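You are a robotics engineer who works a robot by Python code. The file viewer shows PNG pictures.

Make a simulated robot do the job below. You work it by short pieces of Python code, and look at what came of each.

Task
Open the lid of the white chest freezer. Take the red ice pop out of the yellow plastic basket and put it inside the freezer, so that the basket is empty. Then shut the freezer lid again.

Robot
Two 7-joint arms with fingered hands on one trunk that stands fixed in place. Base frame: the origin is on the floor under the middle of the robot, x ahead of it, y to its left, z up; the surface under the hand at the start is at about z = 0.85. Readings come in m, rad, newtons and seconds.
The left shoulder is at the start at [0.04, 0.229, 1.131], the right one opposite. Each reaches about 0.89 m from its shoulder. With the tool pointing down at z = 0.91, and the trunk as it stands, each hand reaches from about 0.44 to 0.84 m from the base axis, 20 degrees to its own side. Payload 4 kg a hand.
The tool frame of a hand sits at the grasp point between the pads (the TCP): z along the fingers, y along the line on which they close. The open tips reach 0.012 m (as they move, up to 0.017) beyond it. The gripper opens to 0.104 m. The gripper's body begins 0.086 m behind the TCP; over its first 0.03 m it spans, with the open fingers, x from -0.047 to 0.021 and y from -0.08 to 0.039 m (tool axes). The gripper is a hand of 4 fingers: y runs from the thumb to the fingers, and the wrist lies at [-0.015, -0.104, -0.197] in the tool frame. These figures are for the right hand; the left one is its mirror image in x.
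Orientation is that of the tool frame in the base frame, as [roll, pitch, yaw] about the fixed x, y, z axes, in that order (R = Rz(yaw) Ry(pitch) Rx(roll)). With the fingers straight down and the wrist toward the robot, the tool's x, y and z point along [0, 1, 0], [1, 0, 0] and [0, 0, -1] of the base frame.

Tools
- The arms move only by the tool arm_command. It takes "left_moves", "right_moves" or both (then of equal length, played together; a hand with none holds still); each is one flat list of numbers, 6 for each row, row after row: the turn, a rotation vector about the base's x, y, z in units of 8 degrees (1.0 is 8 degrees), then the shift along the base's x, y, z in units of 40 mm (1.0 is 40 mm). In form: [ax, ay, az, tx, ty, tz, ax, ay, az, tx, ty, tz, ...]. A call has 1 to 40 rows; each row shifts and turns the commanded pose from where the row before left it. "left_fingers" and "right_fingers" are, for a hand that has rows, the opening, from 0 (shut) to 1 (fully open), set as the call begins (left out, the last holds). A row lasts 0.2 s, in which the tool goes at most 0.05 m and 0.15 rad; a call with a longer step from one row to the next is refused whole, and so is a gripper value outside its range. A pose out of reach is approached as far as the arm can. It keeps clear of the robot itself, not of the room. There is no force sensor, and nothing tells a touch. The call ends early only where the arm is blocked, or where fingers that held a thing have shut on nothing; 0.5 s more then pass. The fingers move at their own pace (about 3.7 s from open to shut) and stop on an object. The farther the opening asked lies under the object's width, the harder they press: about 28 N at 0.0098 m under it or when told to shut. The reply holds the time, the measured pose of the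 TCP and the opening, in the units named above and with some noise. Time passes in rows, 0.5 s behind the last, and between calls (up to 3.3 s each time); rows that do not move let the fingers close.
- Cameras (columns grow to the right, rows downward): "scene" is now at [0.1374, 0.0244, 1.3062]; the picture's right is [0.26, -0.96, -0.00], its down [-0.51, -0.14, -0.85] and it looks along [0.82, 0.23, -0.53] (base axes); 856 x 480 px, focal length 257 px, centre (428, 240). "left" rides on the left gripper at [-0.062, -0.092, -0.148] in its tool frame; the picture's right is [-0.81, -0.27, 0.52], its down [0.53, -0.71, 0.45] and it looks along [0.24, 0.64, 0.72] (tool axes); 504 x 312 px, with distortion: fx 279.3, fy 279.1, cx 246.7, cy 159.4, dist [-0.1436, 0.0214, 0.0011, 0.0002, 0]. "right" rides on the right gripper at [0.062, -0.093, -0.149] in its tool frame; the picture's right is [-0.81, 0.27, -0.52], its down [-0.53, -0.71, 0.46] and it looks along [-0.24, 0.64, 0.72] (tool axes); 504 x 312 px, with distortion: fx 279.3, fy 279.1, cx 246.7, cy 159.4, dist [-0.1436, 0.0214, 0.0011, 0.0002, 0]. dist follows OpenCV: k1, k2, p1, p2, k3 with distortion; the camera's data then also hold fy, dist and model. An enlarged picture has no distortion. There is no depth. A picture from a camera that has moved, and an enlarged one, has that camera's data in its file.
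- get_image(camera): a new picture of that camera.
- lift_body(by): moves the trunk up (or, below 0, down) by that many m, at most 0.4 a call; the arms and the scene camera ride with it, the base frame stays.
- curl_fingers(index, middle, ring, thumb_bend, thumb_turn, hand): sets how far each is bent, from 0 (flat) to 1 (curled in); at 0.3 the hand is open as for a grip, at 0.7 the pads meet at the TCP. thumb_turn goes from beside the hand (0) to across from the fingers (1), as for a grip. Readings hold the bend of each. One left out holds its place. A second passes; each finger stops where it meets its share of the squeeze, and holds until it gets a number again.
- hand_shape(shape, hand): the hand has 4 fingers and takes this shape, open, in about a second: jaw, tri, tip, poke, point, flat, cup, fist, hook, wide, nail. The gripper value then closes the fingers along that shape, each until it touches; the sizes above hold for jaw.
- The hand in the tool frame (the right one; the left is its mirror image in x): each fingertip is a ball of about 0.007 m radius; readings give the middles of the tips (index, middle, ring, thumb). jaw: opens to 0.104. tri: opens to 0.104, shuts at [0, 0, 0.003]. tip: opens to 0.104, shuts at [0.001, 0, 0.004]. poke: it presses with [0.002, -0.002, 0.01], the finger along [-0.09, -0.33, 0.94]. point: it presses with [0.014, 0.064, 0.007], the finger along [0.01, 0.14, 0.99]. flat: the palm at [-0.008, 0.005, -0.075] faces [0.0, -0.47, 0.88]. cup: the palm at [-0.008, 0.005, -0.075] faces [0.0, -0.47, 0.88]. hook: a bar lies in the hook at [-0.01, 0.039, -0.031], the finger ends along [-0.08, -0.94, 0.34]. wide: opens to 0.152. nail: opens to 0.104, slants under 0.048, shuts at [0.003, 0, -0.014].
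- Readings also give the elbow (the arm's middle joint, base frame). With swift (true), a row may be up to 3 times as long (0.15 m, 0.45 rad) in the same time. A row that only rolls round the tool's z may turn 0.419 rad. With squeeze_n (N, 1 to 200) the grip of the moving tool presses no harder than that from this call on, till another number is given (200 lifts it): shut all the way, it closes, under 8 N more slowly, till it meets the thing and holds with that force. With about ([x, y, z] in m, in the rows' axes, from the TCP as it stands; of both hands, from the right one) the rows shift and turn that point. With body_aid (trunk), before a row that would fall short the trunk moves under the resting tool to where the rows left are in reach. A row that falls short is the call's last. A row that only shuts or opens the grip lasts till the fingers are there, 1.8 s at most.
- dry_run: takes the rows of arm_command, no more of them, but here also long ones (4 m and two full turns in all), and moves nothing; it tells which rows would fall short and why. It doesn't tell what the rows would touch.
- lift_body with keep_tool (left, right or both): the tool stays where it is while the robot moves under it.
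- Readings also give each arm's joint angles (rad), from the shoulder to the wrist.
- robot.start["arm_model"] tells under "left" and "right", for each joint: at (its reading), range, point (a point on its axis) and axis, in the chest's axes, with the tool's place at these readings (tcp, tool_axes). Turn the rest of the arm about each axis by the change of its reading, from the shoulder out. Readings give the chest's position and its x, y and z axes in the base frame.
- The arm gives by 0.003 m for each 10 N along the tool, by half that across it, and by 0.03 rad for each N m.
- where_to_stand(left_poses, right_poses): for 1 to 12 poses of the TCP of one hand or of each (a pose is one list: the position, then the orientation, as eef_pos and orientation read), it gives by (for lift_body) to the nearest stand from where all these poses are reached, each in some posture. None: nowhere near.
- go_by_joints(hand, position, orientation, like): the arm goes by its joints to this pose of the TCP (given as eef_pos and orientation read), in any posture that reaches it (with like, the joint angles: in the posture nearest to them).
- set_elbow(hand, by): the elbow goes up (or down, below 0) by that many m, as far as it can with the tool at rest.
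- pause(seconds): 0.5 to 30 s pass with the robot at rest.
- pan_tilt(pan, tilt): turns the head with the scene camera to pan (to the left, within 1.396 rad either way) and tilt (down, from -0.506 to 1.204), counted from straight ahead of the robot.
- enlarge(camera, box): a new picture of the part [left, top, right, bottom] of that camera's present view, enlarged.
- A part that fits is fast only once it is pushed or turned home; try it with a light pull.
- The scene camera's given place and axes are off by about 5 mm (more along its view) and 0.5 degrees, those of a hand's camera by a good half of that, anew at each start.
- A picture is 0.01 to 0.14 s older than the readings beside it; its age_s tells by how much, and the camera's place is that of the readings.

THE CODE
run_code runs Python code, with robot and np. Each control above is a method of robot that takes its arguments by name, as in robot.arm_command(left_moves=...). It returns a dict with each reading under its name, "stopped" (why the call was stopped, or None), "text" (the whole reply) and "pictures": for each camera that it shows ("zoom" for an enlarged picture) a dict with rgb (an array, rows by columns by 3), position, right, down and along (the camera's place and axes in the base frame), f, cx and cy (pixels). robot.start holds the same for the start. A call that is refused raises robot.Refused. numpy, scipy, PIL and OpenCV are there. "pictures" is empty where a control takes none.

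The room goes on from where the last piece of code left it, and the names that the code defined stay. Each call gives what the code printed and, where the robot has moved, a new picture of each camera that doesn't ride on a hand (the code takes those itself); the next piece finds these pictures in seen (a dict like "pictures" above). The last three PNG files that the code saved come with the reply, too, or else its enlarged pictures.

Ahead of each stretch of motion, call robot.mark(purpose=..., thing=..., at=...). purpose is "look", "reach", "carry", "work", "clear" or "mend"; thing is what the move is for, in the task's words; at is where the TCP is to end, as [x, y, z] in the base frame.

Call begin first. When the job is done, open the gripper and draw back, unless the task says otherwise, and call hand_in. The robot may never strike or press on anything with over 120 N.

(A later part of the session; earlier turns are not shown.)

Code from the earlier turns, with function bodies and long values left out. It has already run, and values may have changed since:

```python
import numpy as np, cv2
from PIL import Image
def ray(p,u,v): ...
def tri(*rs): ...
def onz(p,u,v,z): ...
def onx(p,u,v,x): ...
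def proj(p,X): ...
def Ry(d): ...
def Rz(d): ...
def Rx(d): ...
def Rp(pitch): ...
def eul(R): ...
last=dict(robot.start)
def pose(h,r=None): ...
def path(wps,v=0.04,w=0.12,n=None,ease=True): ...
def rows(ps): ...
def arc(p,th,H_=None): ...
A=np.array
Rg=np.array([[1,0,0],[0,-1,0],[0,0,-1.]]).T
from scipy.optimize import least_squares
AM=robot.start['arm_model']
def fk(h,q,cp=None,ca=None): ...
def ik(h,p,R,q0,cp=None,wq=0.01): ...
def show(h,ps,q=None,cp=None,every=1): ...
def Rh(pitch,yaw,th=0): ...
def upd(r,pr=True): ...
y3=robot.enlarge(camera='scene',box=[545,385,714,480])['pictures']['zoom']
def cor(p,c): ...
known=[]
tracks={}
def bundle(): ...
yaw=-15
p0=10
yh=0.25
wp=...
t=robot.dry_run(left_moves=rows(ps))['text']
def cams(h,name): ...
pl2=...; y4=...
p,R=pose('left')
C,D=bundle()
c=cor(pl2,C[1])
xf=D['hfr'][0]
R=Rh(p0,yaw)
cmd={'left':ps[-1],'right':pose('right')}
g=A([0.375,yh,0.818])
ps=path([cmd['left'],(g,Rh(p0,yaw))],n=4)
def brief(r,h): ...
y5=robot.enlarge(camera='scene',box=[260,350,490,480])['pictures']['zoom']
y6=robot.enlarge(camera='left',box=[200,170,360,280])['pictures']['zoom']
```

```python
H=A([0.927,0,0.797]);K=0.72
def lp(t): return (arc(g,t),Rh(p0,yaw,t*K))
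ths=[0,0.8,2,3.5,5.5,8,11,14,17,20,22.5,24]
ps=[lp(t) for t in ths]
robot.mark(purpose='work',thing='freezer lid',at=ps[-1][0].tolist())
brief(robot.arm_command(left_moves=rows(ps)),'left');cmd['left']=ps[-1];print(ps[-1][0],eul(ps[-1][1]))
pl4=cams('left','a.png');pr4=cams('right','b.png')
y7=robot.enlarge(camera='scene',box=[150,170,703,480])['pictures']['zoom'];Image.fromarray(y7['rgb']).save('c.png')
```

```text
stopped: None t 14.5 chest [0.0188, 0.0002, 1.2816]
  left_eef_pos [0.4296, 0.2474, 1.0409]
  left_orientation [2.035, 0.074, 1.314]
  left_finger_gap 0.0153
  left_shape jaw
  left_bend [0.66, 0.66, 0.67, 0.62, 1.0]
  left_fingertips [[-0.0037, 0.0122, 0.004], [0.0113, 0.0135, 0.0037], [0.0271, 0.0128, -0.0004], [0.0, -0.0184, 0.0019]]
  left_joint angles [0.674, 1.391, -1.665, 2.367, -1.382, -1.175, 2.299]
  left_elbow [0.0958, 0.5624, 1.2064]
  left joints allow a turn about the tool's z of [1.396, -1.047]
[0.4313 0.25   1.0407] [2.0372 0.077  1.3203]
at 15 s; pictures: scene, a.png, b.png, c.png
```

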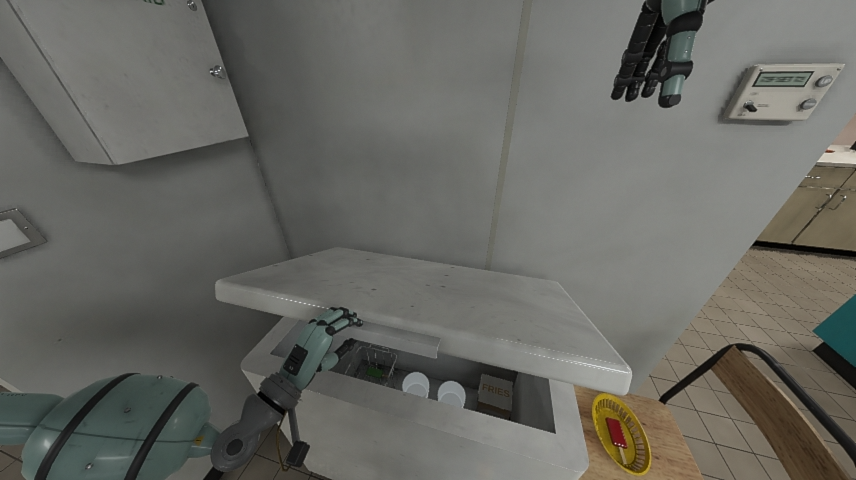

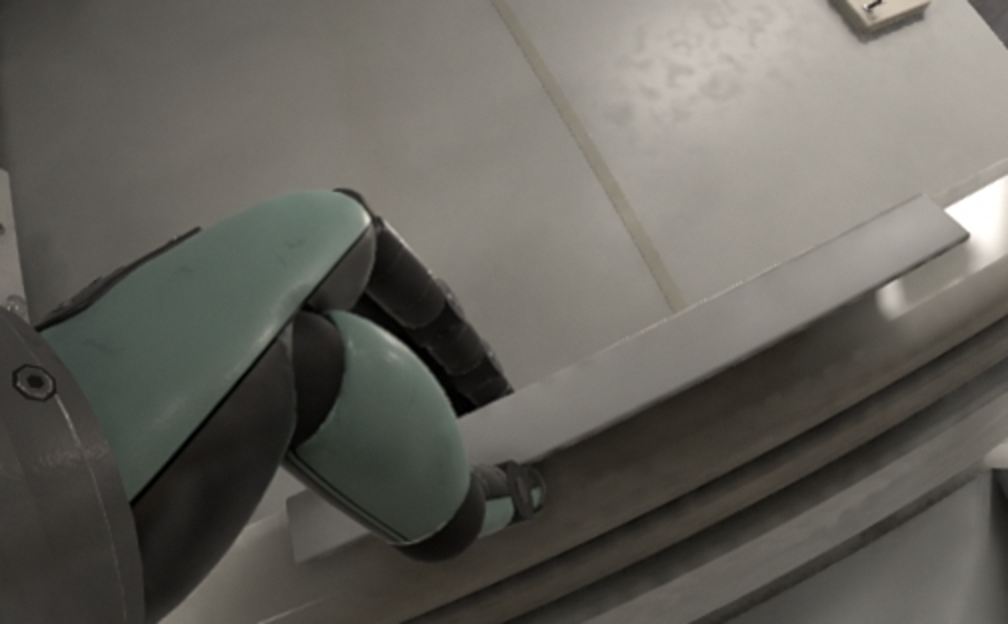

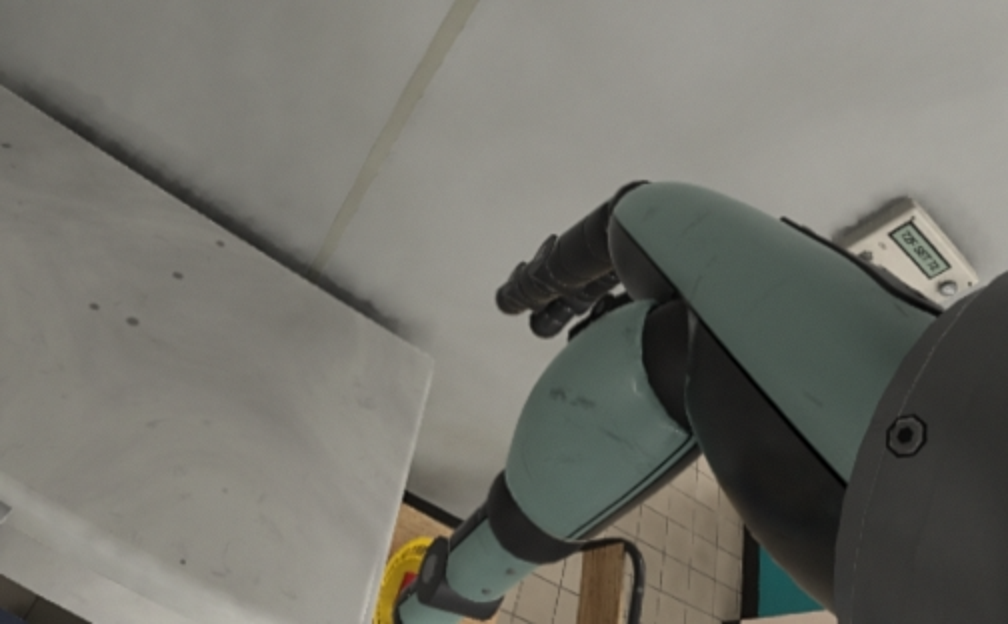

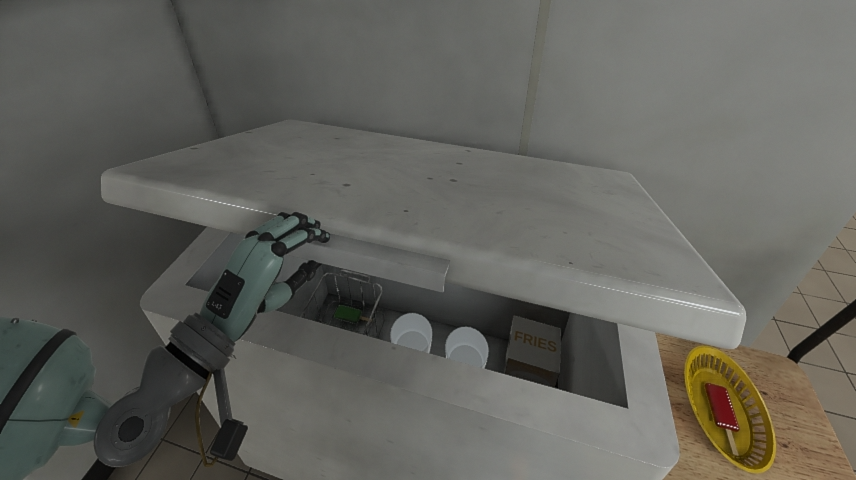

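```python
obs=[[(2,pr4,(220/2,243/2),'s0'),(2,pr4,(178/2,275/2),'s1'),(2,pr4,(132.5/2,321/2),'s2'),(2,pr4,(94/2,306/2),'s3'),(2,pr4,(183/2,562/2),'s9'),
 (0,y7,(469,151),'s0'),(0,y7,(459,163.5),'s1'),(0,y7,(453.5,180.5),'s2'),(0,y7,(430,178.5),'s3'),(0,y7,(346.5,185),'s5'),(0,y7,(406,211),'s6'),(0,y7,(571,263),'s9'),(0,y7,(443,291),'hlr'),
 (1,pl4,(923/2,193/2),'hfr'),(1,pl4,(968/2,235/2),'hlr')]]
def fith(obs,t0):
    def f(x):
        res=[]
        for ob,t in zip(obs,x[2:]):
            for c,p,uv,n in ob:
                o,d=ray(cor(p,C[c]),*uv);P=arc(D[n],t,A([x[0],0,x[1]]));res+=list(np.cross(P-o,d))
        return A(res)*1000
    s=least_squares(f,[0.927,0.8]+t0);print(s.x,np.abs(s.fun).max());return s.x
x=fith(obs,[24])
ps=[lp(t) for t in [24,26,29]+list(range(33,82,4))]
print(robot.dry_run(left_moves=rows(ps))['text'])
```

```text
[ 0.9241  0.7983 23.3681] 2.1457368510627575
left hand would fall short: row 15 (row 15: the arm is stretched; short by 0.021 m and 0.035 rad; no clear posture reaches the last pose from here; it does with the tool turned by [-0.07, -0.506, 0.122] rad about the base axes; with body_aid the robot looks for a place from which the rows are in reach)
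left fingertips at the last pose, as now bent (base frame): [[0.871, 0.245, 1.349], [0.873, 0.258, 1.347], [0.873, 0.275, 1.347], [0.843, 0.25, 1.339]]
at 15 s; pictures: scene
```

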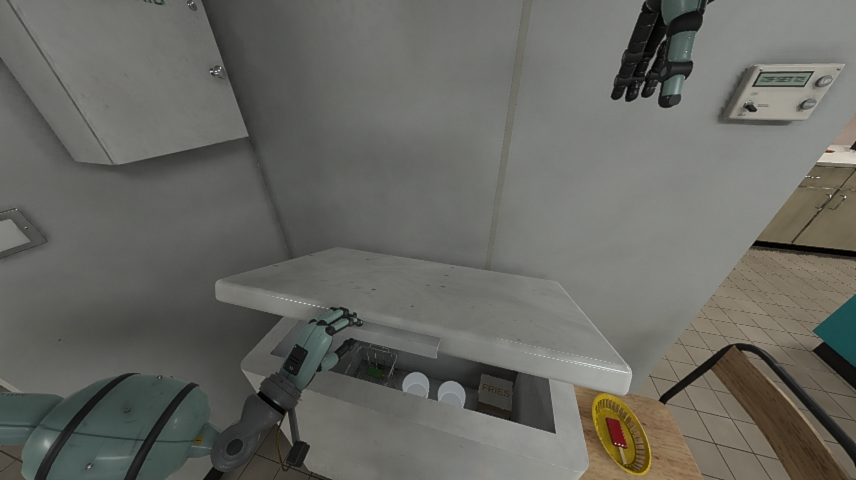

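```python
H=A([0.925,0,0.7975])
ps=[cmd['left']]+[lp(t) for t in [25.5,28,32,36,40,44,48,52,56,60,64,67.5,70,71]]
t=robot.dry_run(left_moves=rows(ps))['text'];print(t)
if 'every row' in t:
    robot.mark(purpose='work',thing='freezer lid',at=ps[-1][0].tolist())
    brief(robot.arm_command(left_moves=rows(ps)),'left');cmd['left']=ps[-1];print(ps[-1][0],eul(ps[-1][1]))
    pl5=cams('left','a.png');pr5=cams('right','b.png')
    y8=robot.enlarge(camera='scene',box=[230,270,605,480])['pictures']['zoom'];Image.fromarray(y8['rgb']).save('c.png')
```

```text
every row is in reach
left fingertips at the last pose, as now bent (base frame): [[0.775, 0.245, 1.329], [0.777, 0.258, 1.327], [0.777, 0.275, 1.327], [0.748, 0.25, 1.315]]
stopped: None t 17.8 chest [0.0194, -0.0003, 1.2803]
  left_eef_pos [0.766, 0.2483, 1.3243]
  left_orientation [2.617, 0.207, 1.398]
  left_finger_gap 0.0145
  left_shape jaw
  left_bend [0.66, 0.67, 0.68, 0.62, 1.0]
  left_fingertips [[-0.0057, 0.0113, 0.0041], [0.0113, 0.0127, 0.0023], [0.0279, 0.0113, -0.0002], [0.0001, -0.0133, 0.0009]]
  left_joint angles [1.794, 0.796, -1.435, 1.332, 1.244, -0.759, 0.642]
  left_elbow [0.2925, 0.4542, 1.3425]
  left joints allow a turn about the tool's z of [1.047, -1.745]
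[0.7653 0.25   1.3242] [2.6205 0.2029 1.4042]
at 18 s; pictures: scene, a.png, b.png, c.png
```

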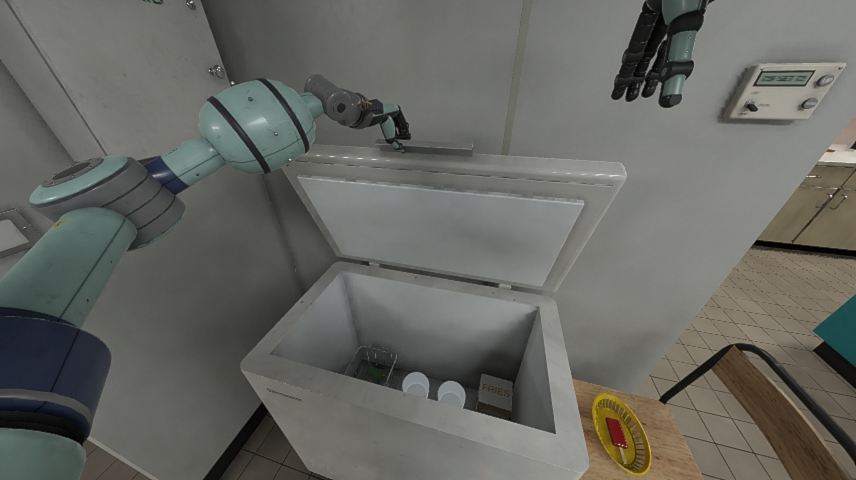

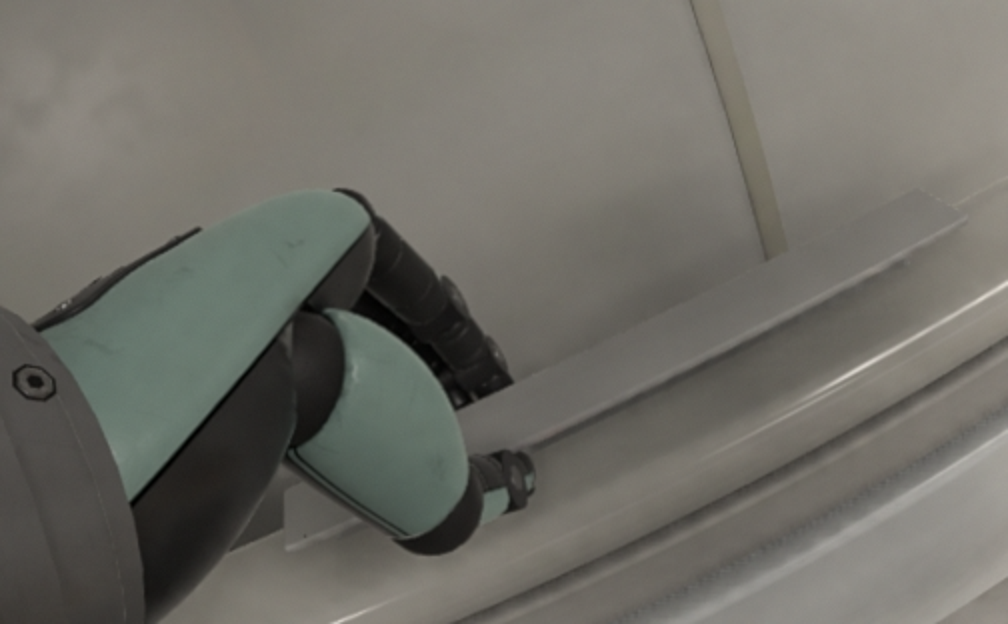

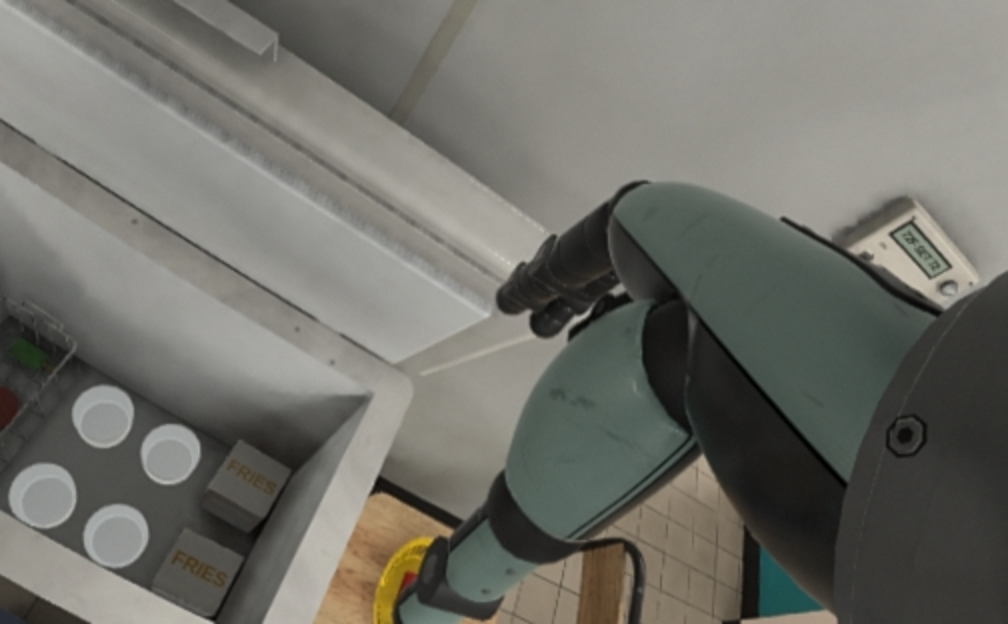

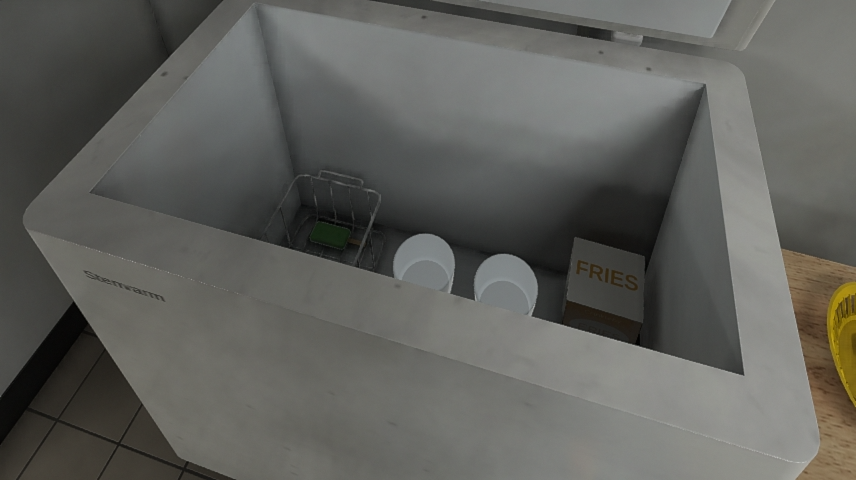

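```python
def gam(im,g_=0.7): return (255*(im/255.)**g_).astype(np.uint8)
def zoom(cam,box,name,s=None,g_=0.75):
    z=robot.enlarge(camera=cam,box=box)['pictures']['zoom'];s=s or (1 if cam=='scene' else 2)
    im=Image.fromarray(gam(z['rgb'],g_));im.resize((im.width*s,im.height*s),Image.BICUBIC).save(name);print(name,im.size,s);return z
w1=zoom('right',[0,170,230,312],'a.png')
w2=zoom('scene',[380,345,540,435],'b.png')
w3=zoom('right',[0,130,160,229],'c.png')
```

```text
a.png (504, 313) 2
b.png (856, 480) 1
c.png (504, 313) 2
at 18 s; pictures: a.png, b.png, c.png
```

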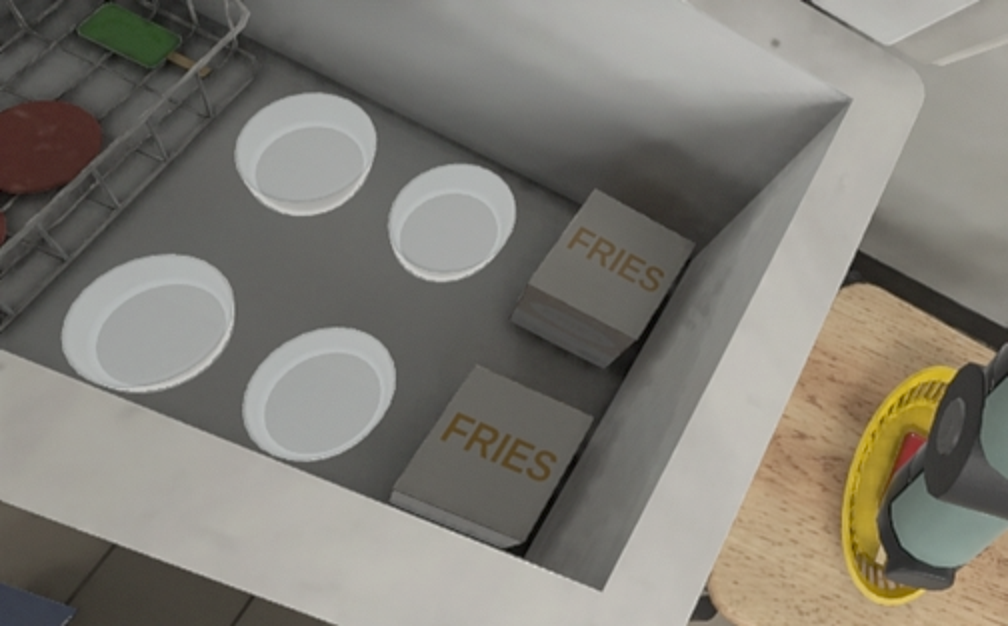

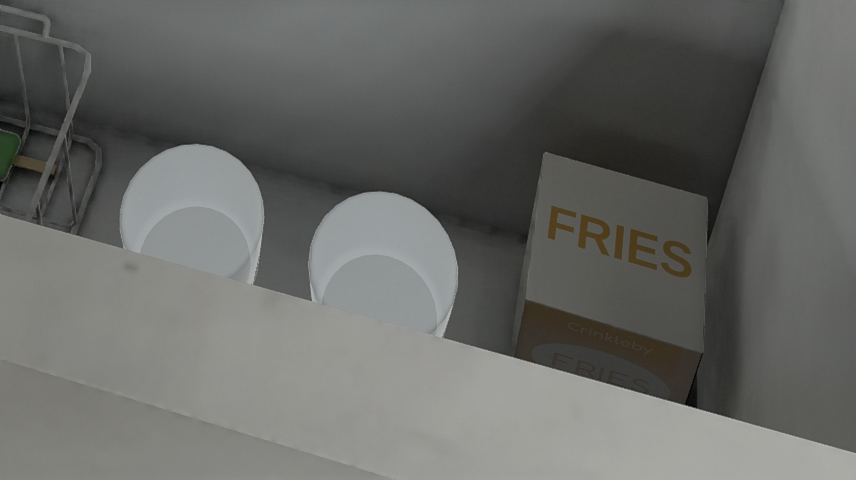

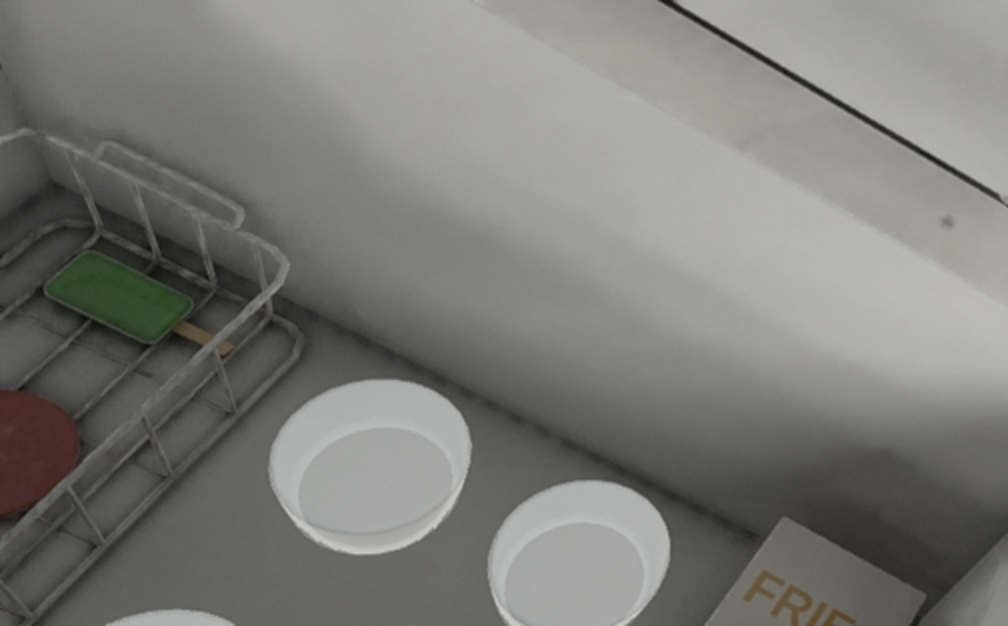

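```python
h2=lambda u,v:(u/2,v/2)
tracks['fBL']=[(0,w2,(545,152)),(2,w1,h2(596,189))]
tracks['fBR']=[(0,w2,(707,197)),(2,w1,h2(695,243))]
tracks['fFL']=[(0,w2,(525,299)),(2,w1,h2(527,283))]
tracks['fFR']=[(0,w2,(703,353)),(2,w1,h2(636,340))]
tracks['rimBR']=[(0,y8,(706,84)),(2,w1,h2(852,99))]
tracks['rimspot']=[(0,y8,(649,69)),(2,w1,h2(775,43))]
tracks['gstick']=[(0,w2,(57,170)),(2,w3,h2(231,350))]
C,D=bundle()
c=cor(w1,C[2]);zr=D['rimBR'][2];zf=D['fBL'][2]
print('rimFR',onz(c,*h2(602,591),zr),onz(cor(y8,C[0]),744,375,zr),'rimFL',onz(cor(y8,C[0]),90,192,zr))
print('front box',[onz(c,*h2(*uv),zf) for uv in[(477,365),(592,417),(524,543),(393,489)]])
print('box bottom',onx(c,*h2(512,318),D['fFL'][0]),onx(c,*h2(605,368),D['fFR'][0]))
print('floor back',onx(cor(w3,C[2]),*h2(500,410),D['rimBR'][0]),onx(cor(w2,C[0]),300,178,D['rimBR'][0]))
print('tub',tri(ray(cor(w2,C[0]),196,248),ray(cor(w3,C[2]),*h2(376,485))),tri(ray(cor(w2,C[0]),192,212),ray(cor(w3,C[2]),*h2(370,458))))
```

```text
cost 3.4174905445538157 228
[[ 0.0034 -0.0021 -0.011   0.0013  0.0045  0.0012]
 [ 0.0009 -0.0022  0.0016  0.0035  0.0008 -0.0025]
 [ 0.0002 -0.     -0.0002  0.001  -0.0011  0.0026]]
s0 [0.8704 0.1299 0.8507]
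s1 [0.7534 0.1319 0.8508]
s2 [0.6401 0.1233 0.8507]
s3 [0.6284 0.1653 0.8507]
s5 [0.5242 0.2833 0.8508]
s6 [0.4705 0.1628 0.8508]
s7 [0.7892 0.4364 0.8507]
s8 [0.5426 0.3567 0.8507]
s9 [ 0.4182 -0.065   0.8507]
hbr [0.3966 0.0798 0.8318]
hfr [0.3641 0.0794 0.8293]
hlr [0.3644 0.0794 0.8071]
hfl [0.3637 0.3179 0.8313]
knot1 [ 0.7296 -0.5882  0.4569]
knot2 [ 0.6303 -0.5854  0.4603]
popFL [ 0.7096 -0.462   0.4705]
stick [ 0.5854 -0.486   0.468 ]
fBL [ 0.825  -0.0399  0.3644]
fBR [ 0.822  -0.1686  0.3626]
fFL [ 0.7046 -0.0349  0.3659]
fFR [ 0.7    -0.1644  0.3666]
rimBR [ 0.8594 -0.1905  0.785 ]
rimspot [ 0.8693 -0.1063  0.7856]
gstick [0.8034 0.3987 0.1797]
rimFR [ 0.4623 -0.1914  0.785 ] [ 0.4619 -0.1904  0.785 ] rimFL [0.4621 0.5879 0.785 ]
front box [array([ 0.6165, -0.0394,  0.3644]), array([ 0.6163, -0.1653,  0.3644]), array([ 0.4962, -0.1689,  0.3644]), array([ 0.4965, -0.0386,  0.3644])]
box bottom [ 0.7046 -0.0394  0.1853] [ 0.7    -0.1651  0.1751]
floor back [0.8594 0.2137 0.1684] [0.8594 0.1741 0.1729]
tub (array([0.7521, 0.2416, 0.2116]), [0.0023, 0.0023]) (array([0.7549, 0.2456, 0.2637]), [0.0013, 0.0013])
at 18 s; pictures: none, as the robot has not moved
```

```python
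def chest(r=None):
    r=r or last
    def f(x):
        ca=cv2.Rodrigues(x[3:6].copy())[0];res=[]
        for h in('left','right'):
            P,T,pts=fk(h,r[h+'_joint angles'],x[:3],ca);p,R=pose(h,r)
            res+=list(P-p)+list(0.2*cv2.Rodrigues(T@R.T)[0].ravel())+list(pts[3]-A(r[h+'_elbow']))
        return res
    s=least_squares(f,np.r_[r['chest position'],0,0.01,0]);return s.x,s.fun
print(chest())
for h in('left','right'):
    P,T,pts=fk(h,last[h+'_joint angles']);print(P,last[h+'_eef_pos'],pts[3],last[h+'_elbow'])
w4=robot.enlarge(camera='scene',box=[0,30,430,271])['pictures']['zoom'];c=cor(w4,C[0])
P,T,pts=fk('left',last['left_joint angles']);p,R=pose('left')
W=p+R@(T.T@(pts[5]-P));print('wrist in tool',T.T@(pts[5]-P),W,pts)
ax=(pts[5]-pts[4]);ax/=np.linalg.norm(ax)
print('elbow rel wrist along',(pts[3]-pts[5])@ax,'off',np.linalg.norm(np.cross(pts[3]-pts[5],ax)))
im=cv2.resize(gam(w4['rgb']),None,fx=2,fy=2,interpolation=cv2.INTER_CUBIC)
for s_ in np.arange(0,0.37,0.02):
    X=W-ax*s_;v=X-c['position'];n=np.cross(v,ax);n/=np.linalg.norm(n)
    for r_ in np.arange(-0.06,0.061,0.02):
        u=proj(c,X+n*r_)*2;cv2.circle(im,(int(u[0]),int(u[1])),3,(255,0,0) if abs(r_)<1e-6 else (255,255,0),-1)
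    u=proj(c,X+n*0.075)*2;cv2.putText(im,'%d'%round(s_*100),(int(u[0]),int(u[1])),0,0.6,(255,0,0),2)
Image.fromarray(im).save('a.png')
```

```text
(array([ 0.0226,  0.    ,  1.2845, -0.0003,  0.0328, -0.0027]), array([-0.0119, -0.0004,  0.0009, -0.    ,  0.0007, -0.0007,  0.0123,
       -0.0009, -0.0011, -0.0124, -0.0001,  0.0023, -0.0003,  0.0005,
       -0.0003,  0.012 ,  0.0014, -0.0022]))
[0.7494 0.2495 1.3335] [0.766, 0.2483, 1.3243] [0.2994 0.4537 1.3422] [0.2925, 0.4542, 1.3425]
[ 0.4926 -0.1244  1.4564] [0.5108, -0.1252, 1.4503] [ 0.2607 -0.3865  1.4996] [0.2545, -0.3882, 1.502]
wrist in tool [ 0.015  -0.1044 -0.1972] [0.5864 0.3193 1.4371] [[0.0441 0.1576 1.2806]
 [0.0441 0.2286 1.2806]
 [0.1147 0.3025 1.2964]
 [0.2994 0.4537 1.3422]
 [0.396  0.4289 1.3764]
 [0.5684 0.3207 1.444 ]
 [0.6178 0.3076 1.4236]]
elbow rel wrist along -0.31543236427719723 off 0.030492716421178786
at 18 s; pictures: a.png
```

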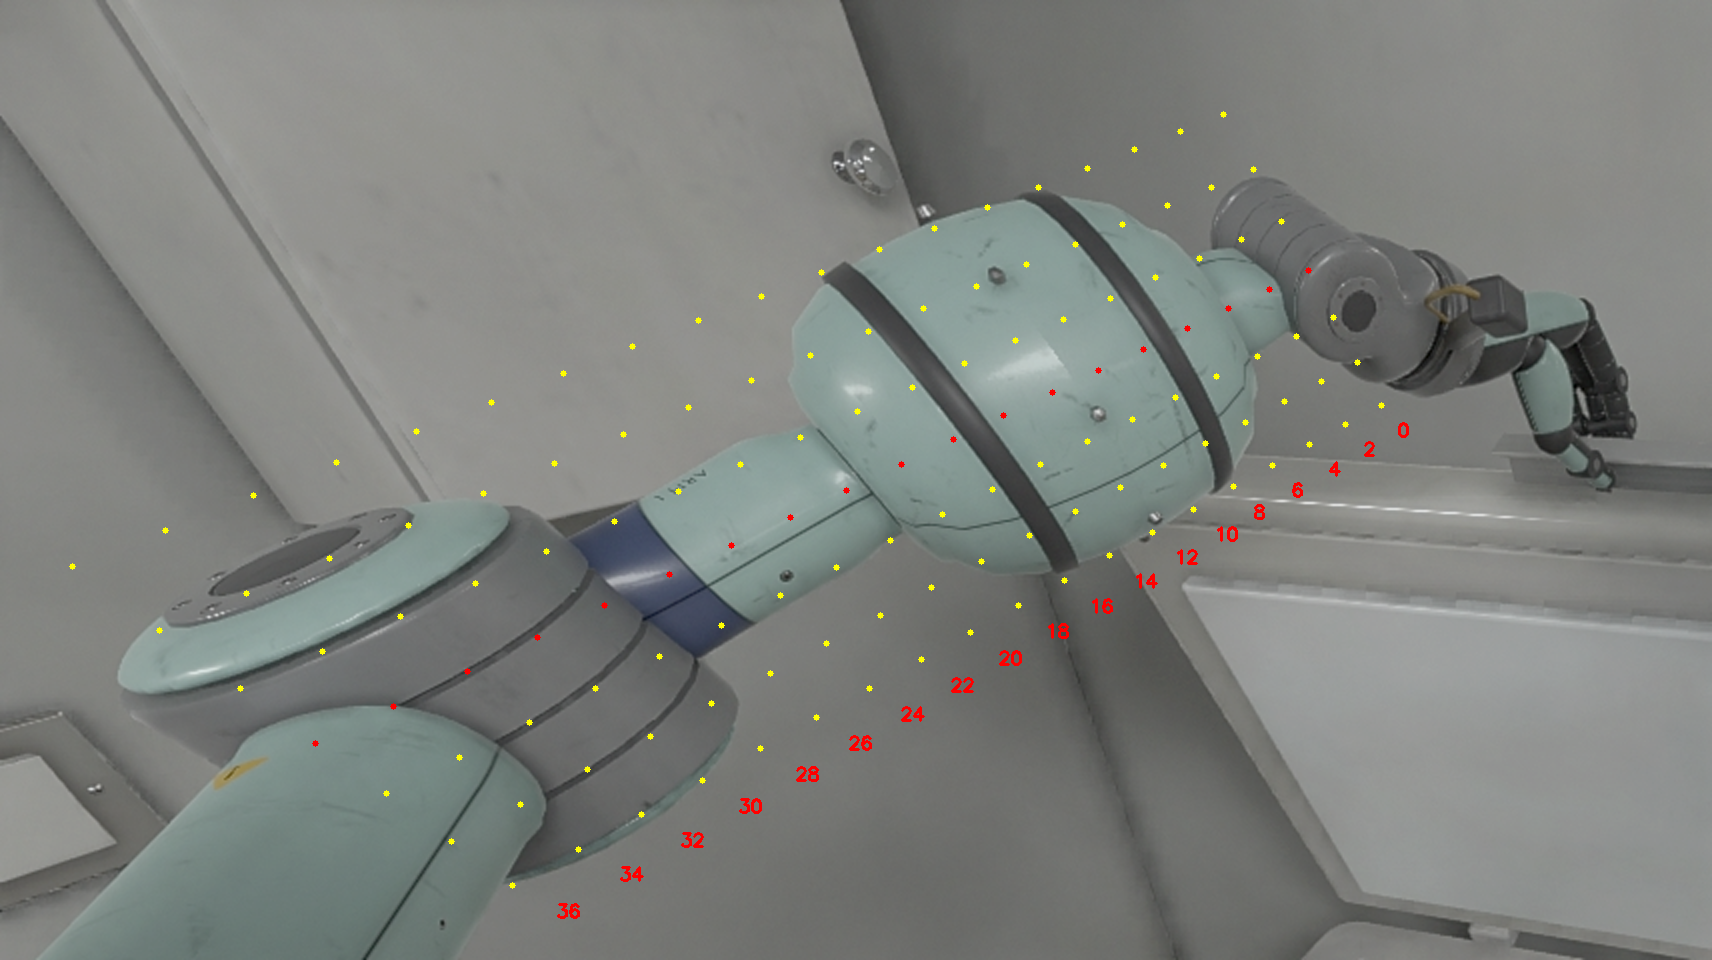

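```python
from scipy.optimize import minimize
def chest(r=None):
    r=r or last
    def f(x):
        ca=cv2.Rodrigues(x[3:6].copy())[0];res=[]
        for h in('left','right'):
            P,T,pts=fk(h,r[h+'_joint angles'],x[:3],ca);p,R=pose(h,r)
            res+=list(P-p)+list(0.2*cv2.Rodrigues(T@R.T)[0].ravel())
        return res
    s=least_squares(f,np.r_[r['chest position'],0,0.01,0]);return s.x,np.abs(s.fun).max()
print(chest(robot.start),chest())
CA=cv2.Rodrigues(A([0,0.027,0]))[0]
def CP(z): return A([0.027*z,0,z])
def sdbox(P,lo,hi):
    c=(A(lo)+A(hi))/2;h=(A(hi)-A(lo))/2;q=np.abs(P-c)-h
    return np.linalg.norm(np.maximum(q,0),axis=-1)+np.minimum(q.max(-1),0)
LID=71
def sd(P):
    P=np.atleast_2d(P)
    d=[sdbox(P,[0.402,-0.25,0],[0.462,0.648,0.785]),sdbox(P,[0.402,-0.25,0],[0.92,-0.19,0.785]),sdbox(P,[0.859,-0.25,0],[0.92,0.648,0.785]),sdbox(P,[0.402,0.588,0],[0.92,0.648,0.785])]
    Q=(P-H)@Ry(LID)+H;d.append(sdbox(Q,[0.397,-0.255,0.77],[0.922,0.65,0.851]))
    return np.min(d,0)
prof=[(0,.035),(0.04,.03),(0.075,.045),(0.10,.06),(0.125,.062),(0.15,.058),(0.17,.045),(0.2,.03),(0.22,.028),(0.24,.028),(0.26,.03)]
def spheres(h,q,z):
    P,T,pts=fk(h,q,CP(z),CA);ax=pts[5]-pts[4];ax/=np.linalg.norm(ax);m=1 if h=='right' else -1
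    S=[(pts[5]-ax*s_,r_) for s_,r_ in prof]+[(pts[3],0.072),((pts[3]+pts[1])/2,0.06),(pts[6],0.04),(pts[5],0.055)]
    S+=[(P+T@A([m*a,b,c_]),r_) for a,b,c_,r_ in[(0.066,-0.10,-0.158,0.028),(-0.012,-0.03,-0.11,0.045),(-0.012,0.01,-0.07,0.035),(-0.012,0.03,-0.02,0.025),(0,-0.035,-0.03,0.018)]]
    return A([s[0] for s in S]),A([s[1] for s in S]),P,T,pts
def clear(h,q,z):
    c,r,P,T,pts=spheres(h,q,z);return sd(c)-r
lo,hi=A(AM['right']['range']).T
def opt(off,tgt,mar,q0):
    def pt(x):
        P,T,_=fk('right',x[:7],CP(x[7]),CA);return P+T@A(off)
    s=minimize(lambda x:pt(x)[2]+1e-4*np.sum((x[:7]-q0)**2),np.r_[q0,0.95],method='SLSQP',bounds=list(zip(lo+.12,hi-.12))+[(0.8,1.3)],
      constraints=[dict(type='ineq',fun=lambda x:clear('right',x[:7],x[7])-mar),dict(type='eq',fun=lambda x:pt(x)[:2]-A(tgt))],options=dict(maxiter=300))
    c,r,P,T,pts=spheres('right',s.x[:7],s.x[7])
    print(s.success,'pt',pt(s.x),'q',s.x.round(2),'el',pts[3].round(3),'wr',pts[5].round(3),'\n  tcp',P,'axes',T.T.round(2).tolist());return s.x
for mar in(0.01,0.02):
  for tgt in([0.56,-0.1],[0.76,-0.1]):
    opt([0,0,0],tgt,mar,A([1.6,-0.1,-2.4,0.9,-0.5,1.0,-2.5]))
    opt([0,0,0],tgt,mar,A([1.6,-0.1,2.4,0.9,0.5,1.0,-2.5]))
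```

```text
(array([ 0.0307, -0.0002,  1.1297, -0.0016,  0.0253, -0.0002]), np.float64(0.0005402242336327023)) (array([ 0.0352, -0.0009,  1.2808,  0.0006,  0.0295, -0.0005]), np.float64(0.00030265436423418754))
True pt [ 0.56   -0.1     0.5167] q [ 1.52 -0.02 -2.45  0.86 -1.11  1.09 -2.57  0.96] el [ 0.393 -0.204  0.913] wr [ 0.609 -0.06   0.731] 
  tcp [ 0.56   -0.1     0.5167] axes [[-0.2, 0.96, -0.2], [0.75, 0.02, -0.66], [-0.63, -0.29, -0.72]]
False pt [ 0.4665 -0.2147  0.1222] q [ 0.75  0.12  2.17  0.17  1.85  0.97 -2.67  0.8 ] el [ 0.261 -0.296  0.537] wr [ 0.46  -0.353  0.298] 
  tcp [ 0.4665 -0.2147  0.1222] axes [[0.96, 0.25, 0.14], [0.23, -0.39, -0.89], [-0.17, 0.89, -0.43]]
True pt [ 0.76   -0.1     0.5346] q [ 1.46 -0.09 -2.45  0.59 -1.76  0.62 -2.61  0.93] el [ 0.386 -0.179  0.865] wr [ 0.64  -0.059  0.719] 
  tcp [ 0.76   -0.1     0.5346] axes [[-0.4, 0.76, -0.51], [0.9, 0.42, -0.07], [0.16, -0.49, -0.86]]
True pt [ 0.76   -0.1     0.6639] q [ 0.94 -0.28  1.75  0.26  2.65 -0.07 -2.64  1.19] el [ 0.326 -0.162  0.979] wr [ 0.572 -0.123  0.783] 
  tcp [ 0.76   -0.1     0.6639] axes [[0.6, -0.18, 0.78], [0.36, -0.81, -0.47], [0.72, 0.56, -0.42]]
True pt [ 0.56  -0.1    0.534] q [ 1.52 -0.03 -2.45  0.83 -1.1   1.13 -2.58  0.97] el [ 0.392 -0.198  0.924] wr [ 0.613 -0.056  0.747] 
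  tcp [ 0.56  -0.1    0.534] axes [[-0.2, 0.96, -0.22], [0.74, -0.0, -0.67], [-0.64, -0.3, -0.71]]
True pt [ 0.56   -0.1     0.7985] q [ 1.34 -0.28  2.45  0.68  1.05  1.16 -2.42  1.3 ] el [ 0.38  -0.152  1.195] wr [ 0.624 -0.186  0.995] 
  tcp [ 0.56   -0.1     0.7985] axes [[0.85, 0.52, -0.13], [0.2, -0.53, -0.83], [-0.49, 0.67, -0.55]]
True pt [ 0.76   -0.1     0.5549] q [ 1.49 -0.11 -2.45  0.54 -1.62  0.68 -2.68  0.93] el [ 0.387 -0.173  0.876] wr [ 0.65  -0.055  0.744] 
  tcp [ 0.76   -0.1     0.5549] axes [[-0.37, 0.79, -0.48], [0.92, 0.37, -0.1], [0.1, -0.48, -0.87]]
False pt [ 0.4049 -0.0982  0.0344] q [ 0.35 -0.24  2.18  0.18  0.88 -0.49 -0.24  0.8 ] el [ 0.142 -0.173  0.472] wr [ 0.231 -0.12   0.173] 
  tcp [ 0.4049 -0.0982  0.0344] axes [[0.28, -0.95, 0.1], [-0.16, -0.15, -0.98], [0.95, 0.26, -0.19]]
at 18 s; pictures: none, as the robot has not moved
```

```python
c=cor(y3,C[0])
cs=[onz(c,*uv,0.474) for uv in[(303,161),(377,177),(421,322),(345,306)]];print(cs, onz(c,381,314,0.468),onz(c,407,398,0.468))
def RG(tilt,yw): return Rz(yw)@Ry(-tilt)@Rg
for tilt in (10,20,25,30):
    print(tilt,robot.where_to_stand(right_poses=[[0.655,-0.482,0.475]+list(map(float,eul(RG(tilt,0))))])['text'])
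wpR=[pose('right'),(A([0.55,-0.33,1.33]),Rz(45)@RG(14,0)),(A([0.60,-0.48,0.97]),RG(25,0))]
psR=path(wpR);print(len(psR));print(robot.dry_run(right_moves=rows(psR))['text'])
q=show('right',psR,every=3)
q=show('right',[(A([0.60,-0.48,0.62]),RG(25,0)),(A([0.655,-0.482,0.475]),RG(25,0))],q,cp=A([0.03,0,0.93]));print(clear('right',q,0.93))
```

```text
[array([ 0.7096, -0.4574,  0.474 ]), array([ 0.7116, -0.5028,  0.474 ]), array([ 0.6274, -0.501 ,  0.474 ]), array([ 0.6245, -0.4578,  0.474 ])] [ 0.6286 -0.4813  0.468 ] [ 0.5853 -0.4816  0.468 ]
10 by: -0.4
20 by: -0.4
25 by: -0.4
30 by: -0.4
20
every row is in reach
right fingertips at the last pose, as now bent (base frame): [[0.602, -0.537, 0.971], [0.587, -0.538, 0.963], [0.57, -0.538, 0.96], [0.597, -0.42, 0.969]]
0 [ 0.511 -0.125  1.45 ] [ 2.33  0.54 -1.52  1.5  -1.48  1.69 -2.17] err 0.000 el [ 0.27 -0.38  1.5 ] wr [ 0.41 -0.14  1.65] d 0.52
3 [ 0.521 -0.187  1.429] [ 2.32  0.69 -1.57  1.6  -1.54  1.69 -2.  ] err 0.000 el [ 0.25 -0.42  1.48] wr [ 0.41 -0.19  1.62] d 0.50
6 [ 0.538 -0.278  1.377] [ 2.28  0.89 -1.65  1.73 -1.67  1.68 -1.75] err 0.000 el [ 0.23 -0.48  1.44] wr [ 0.42 -0.26  1.57] d 0.48
9 [ 0.557 -0.356  1.297] [ 2.18  1.05 -1.75  1.82 -1.86  1.65 -1.46] err 0.000 el [ 0.21 -0.51  1.39] wr [ 0.44 -0.32  1.48] d 0.45
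12 [ 0.574 -0.415  1.196] [ 2.03  1.14 -1.85  1.86 -2.06  1.56 -1.16] err 0.000 el [ 0.2  -0.53  1.35] wr [ 0.46 -0.35  1.38] d 0.45
15 [ 0.588 -0.456  1.085] [ 1.83  1.13 -1.95  1.79 -2.24  1.44 -0.86] err 0.000 el [ 0.21 -0.53  1.31] wr [ 0.48 -0.37  1.26] d 0.46
18 [ 0.599 -0.478  0.983] [ 1.62  1.04 -2.01  1.64 -2.36  1.33 -0.59] err 0.000 el [ 0.24 -0.51  1.28] wr [ 0.5  -0.38  1.16] d 0.50
19 [ 0.6  -0.48  0.97] [ 1.6   1.03 -2.01  1.61 -2.37  1.32 -0.56] err 0.000 el [ 0.25 -0.51  1.27] wr [ 0.5  -0.38  1.14] d 0.50
0 [ 0.6  -0.48  0.62] [ 1.6   1.05 -2.02  1.66 -2.38  1.33 -0.55] err 0.000 el [ 0.25 -0.51  0.92] wr [ 0.5  -0.38  0.79] d 0.49
1 [ 0.655 -0.482  0.475] [ 1.28  0.74 -2.01  1.09 -2.4   1.02 -0.49] err 0.001 el [ 0.31 -0.44  0.84] wr [ 0.56 -0.38  0.65] d 0.60
[0.0925 0.1089 0.1039 0.096  0.1012 0.1123 0.131  0.1546 0.1627 0.17
 0.1769 0.1466 0.1983 0.1205 0.0725 0.1039 0.1569 0.2069 0.2369 0.1789]
at 18 s; pictures: scene
```

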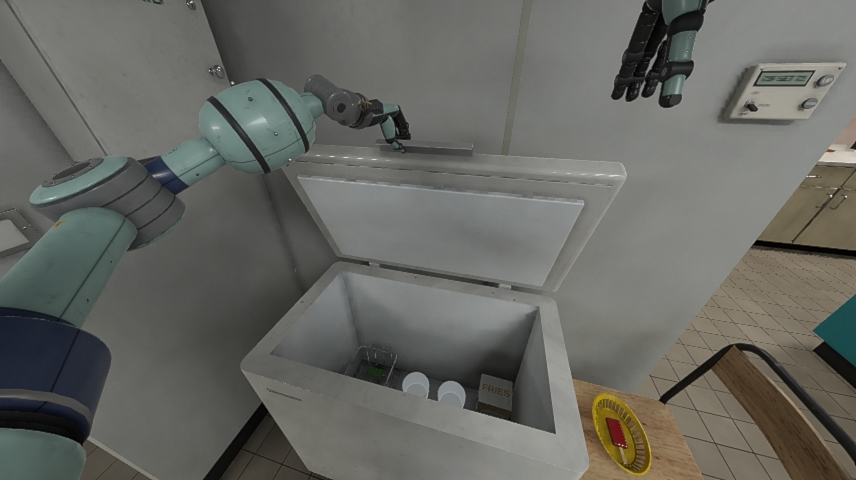

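```python
v0=robot.enlarge(camera='scene',box=[350,90,510,180])['pictures']['zoom'];Image.fromarray(v0['rgb']).save('a.png')
robot.mark(purpose='clear',thing='freezer lid handle',at=cmd['left'][0].tolist())
brief(robot.arm_command(left_moves=[0]*6,left_fingers=0.45),'left')
v1=robot.enlarge(camera='scene',box=[350,90,510,180])['pictures']['zoom'];Image.fromarray(v1['rgb']).save('b.png')
pl6=cams('left','c.png')
```

```text
stopped: None t 19.3 chest [0.018, -0.0003, 1.2799]
  left_eef_pos [0.7638, 0.2499, 1.3264]
  left_orientation [2.62, 0.205, 1.4]
  left_finger_gap 0.044
  left_shape jaw
  left_bend [0.52, 0.52, 0.52, 0.53, 1.0]
  left_fingertips [[-0.0057, 0.0306, 0.0046], [0.0105, 0.0303, 0.0036], [0.0281, 0.0313, -0.0004], [0.0001, -0.0305, 0.0026]]
  left_joint angles [1.798, 0.792, -1.435, 1.325, 1.246, -0.768, 0.639]
  left_elbow [0.2962, 0.4519, 1.3418]
  left joints allow a turn about the tool's z of [1.047, -1.745]
at 19 s; pictures: scene, a.png, b.png, c.png
```

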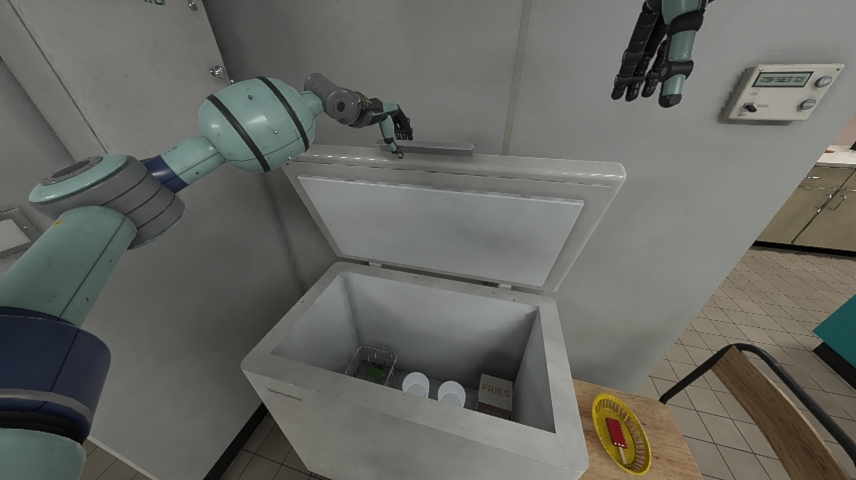

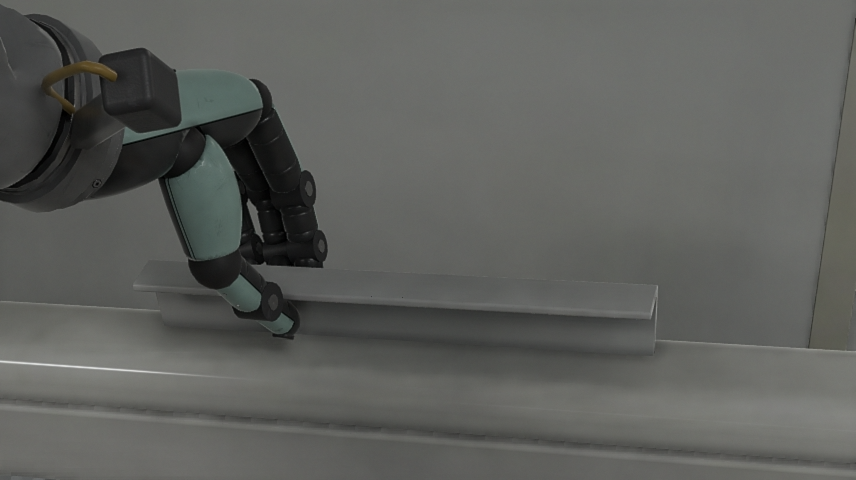

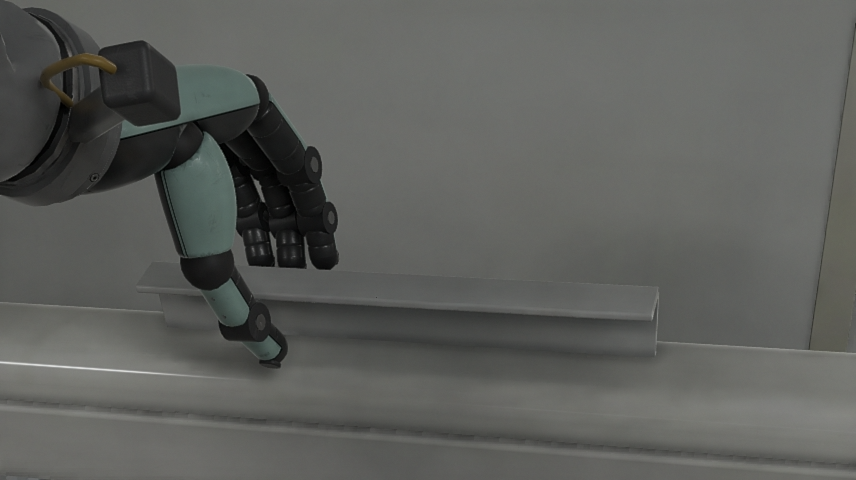

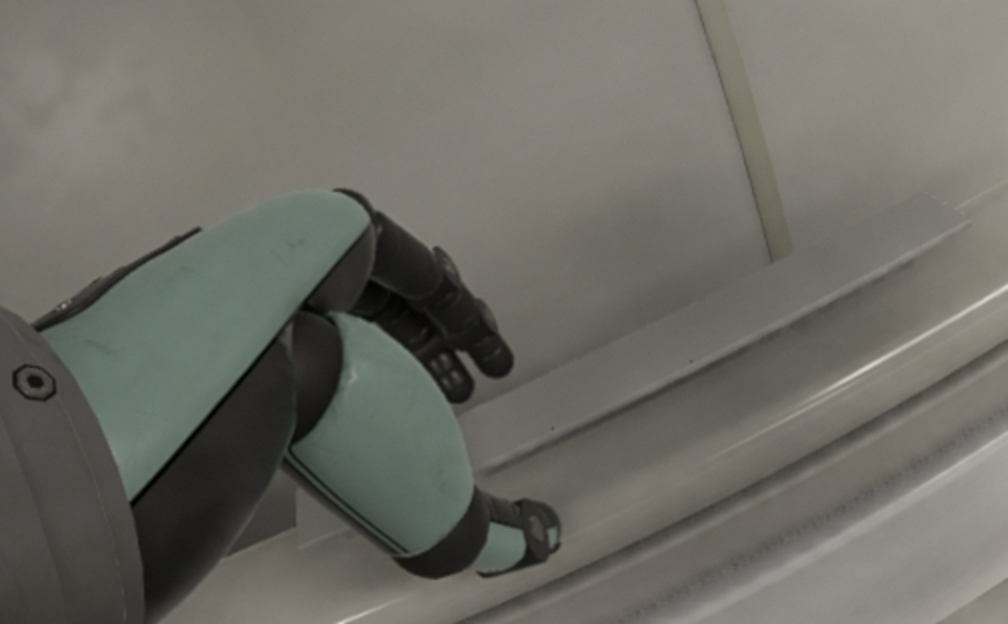

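```python
gL=cmd['left'];pL,RL=gL
rad=Ry(71)@A([-1,0,0])
wpL=[gL,(pL+rad*0.03,RL),(pL+rad*0.05+A([-0.03,0.003,0.008]),RL),(A([0.62,0.28,1.39]),RL)]
wpR=[pose('right'),(A([0.55,-0.33,1.33]),Rz(45)@RG(14,0)),(A([0.60,-0.48,0.98]),RG(25,0))]
psR=path(wpR);psL=path(wpL,n=9);psL=psL+[psL[-1]]*(len(psR)-len(psL))
t=robot.dry_run(left_moves=rows(psL),right_moves=rows(psR))['text'];print(t)
if 'short' not in t:
    robot.mark(purpose='reach',thing='red ice pop',at=[0.60,-0.48,0.98])
    upd(robot.arm_command(left_moves=rows(psL),right_moves=rows(psR)));cmd['left']=psL[-1];cmd['right']=psR[-1]
    pr7=cams('right','a.png')
    u=proj(pr7,[0.66,-0.48,0.47]);print(u)
    v2=robot.enlarge(camera='scene',box=[350,90,510,180])['pictures']['zoom'];Image.fromarray(v2['rgb']).save('b.png')
```

```text
every row is in reach
left fingertips at the last pose, as now bent (base frame): [[0.645, 0.271, 1.405], [0.647, 0.287, 1.401], [0.649, 0.305, 1.401], [0.592, 0.28, 1.374]]
right fingertips at the last pose, as now bent (base frame): [[0.604, -0.537, 0.982], [0.589, -0.538, 0.974], [0.572, -0.538, 0.971], [0.598, -0.42, 0.98]]
stopped: None
t: 23.6
left_eef_pos: [0.619, 0.2797, 1.3917]
left_orientation: [2.62, 0.203, 1.4]
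left_finger_gap: 0.044
left_shape: jaw
left_bend: [0.52, 0.52, 0.52, 0.53, 1.0]
left_fingertips: [[-0.0057, 0.0306, 0.0046], [0.0105, 0.0303, 0.0036], [0.0281, 0.0313, -0.0004], [0.0001, -0.0305, 0.0026]]
left_joint angles: [1.941, 1.108, -1.347, 1.799, 1.297, -1.016, 0.775]
left_elbow: [0.2051, 0.5236, 1.3536]
right_eef_pos: [0.5989, -0.4784, 0.9829]
right_orientation: [-3.139, -0.435, -0.005]
right_finger_gap: 0.1038
right_shape: jaw
right_bend: [0.3, 0.3, 0.3, 0.3, 0.97]
right_fingertips: [[0.0058, 0.0585, 0.0028], [-0.0115, 0.0587, 0.0038], [-0.0282, 0.0581, -0.0003], [-0.0001, -0.0597, 0.0022]]
right_joint angles: [1.632, 1.066, -2.005, 1.686, -2.37, 1.361, -0.559]
right_elbow: [0.2346, -0.5201, 1.283]
left joints allow a turn about the tool's z of: [2.094, -2.793]
right joints allow a turn about the tool's z of: [4.189, -0.873]
trunk travel left (down, up): [-0.486, 0.021]
chest position: [0.0178, -0.0007, 1.2818]
chest axes: [[0.9999, 0.0, -0.0137], [0.0, 1.0, 0.0001], [0.0137, -0.0001, 0.9999]]
head pan, tilt: [0.265, 0.543]
[190.796  315.9795]
at 24 s; pictures: scene, a.png, b.png
```

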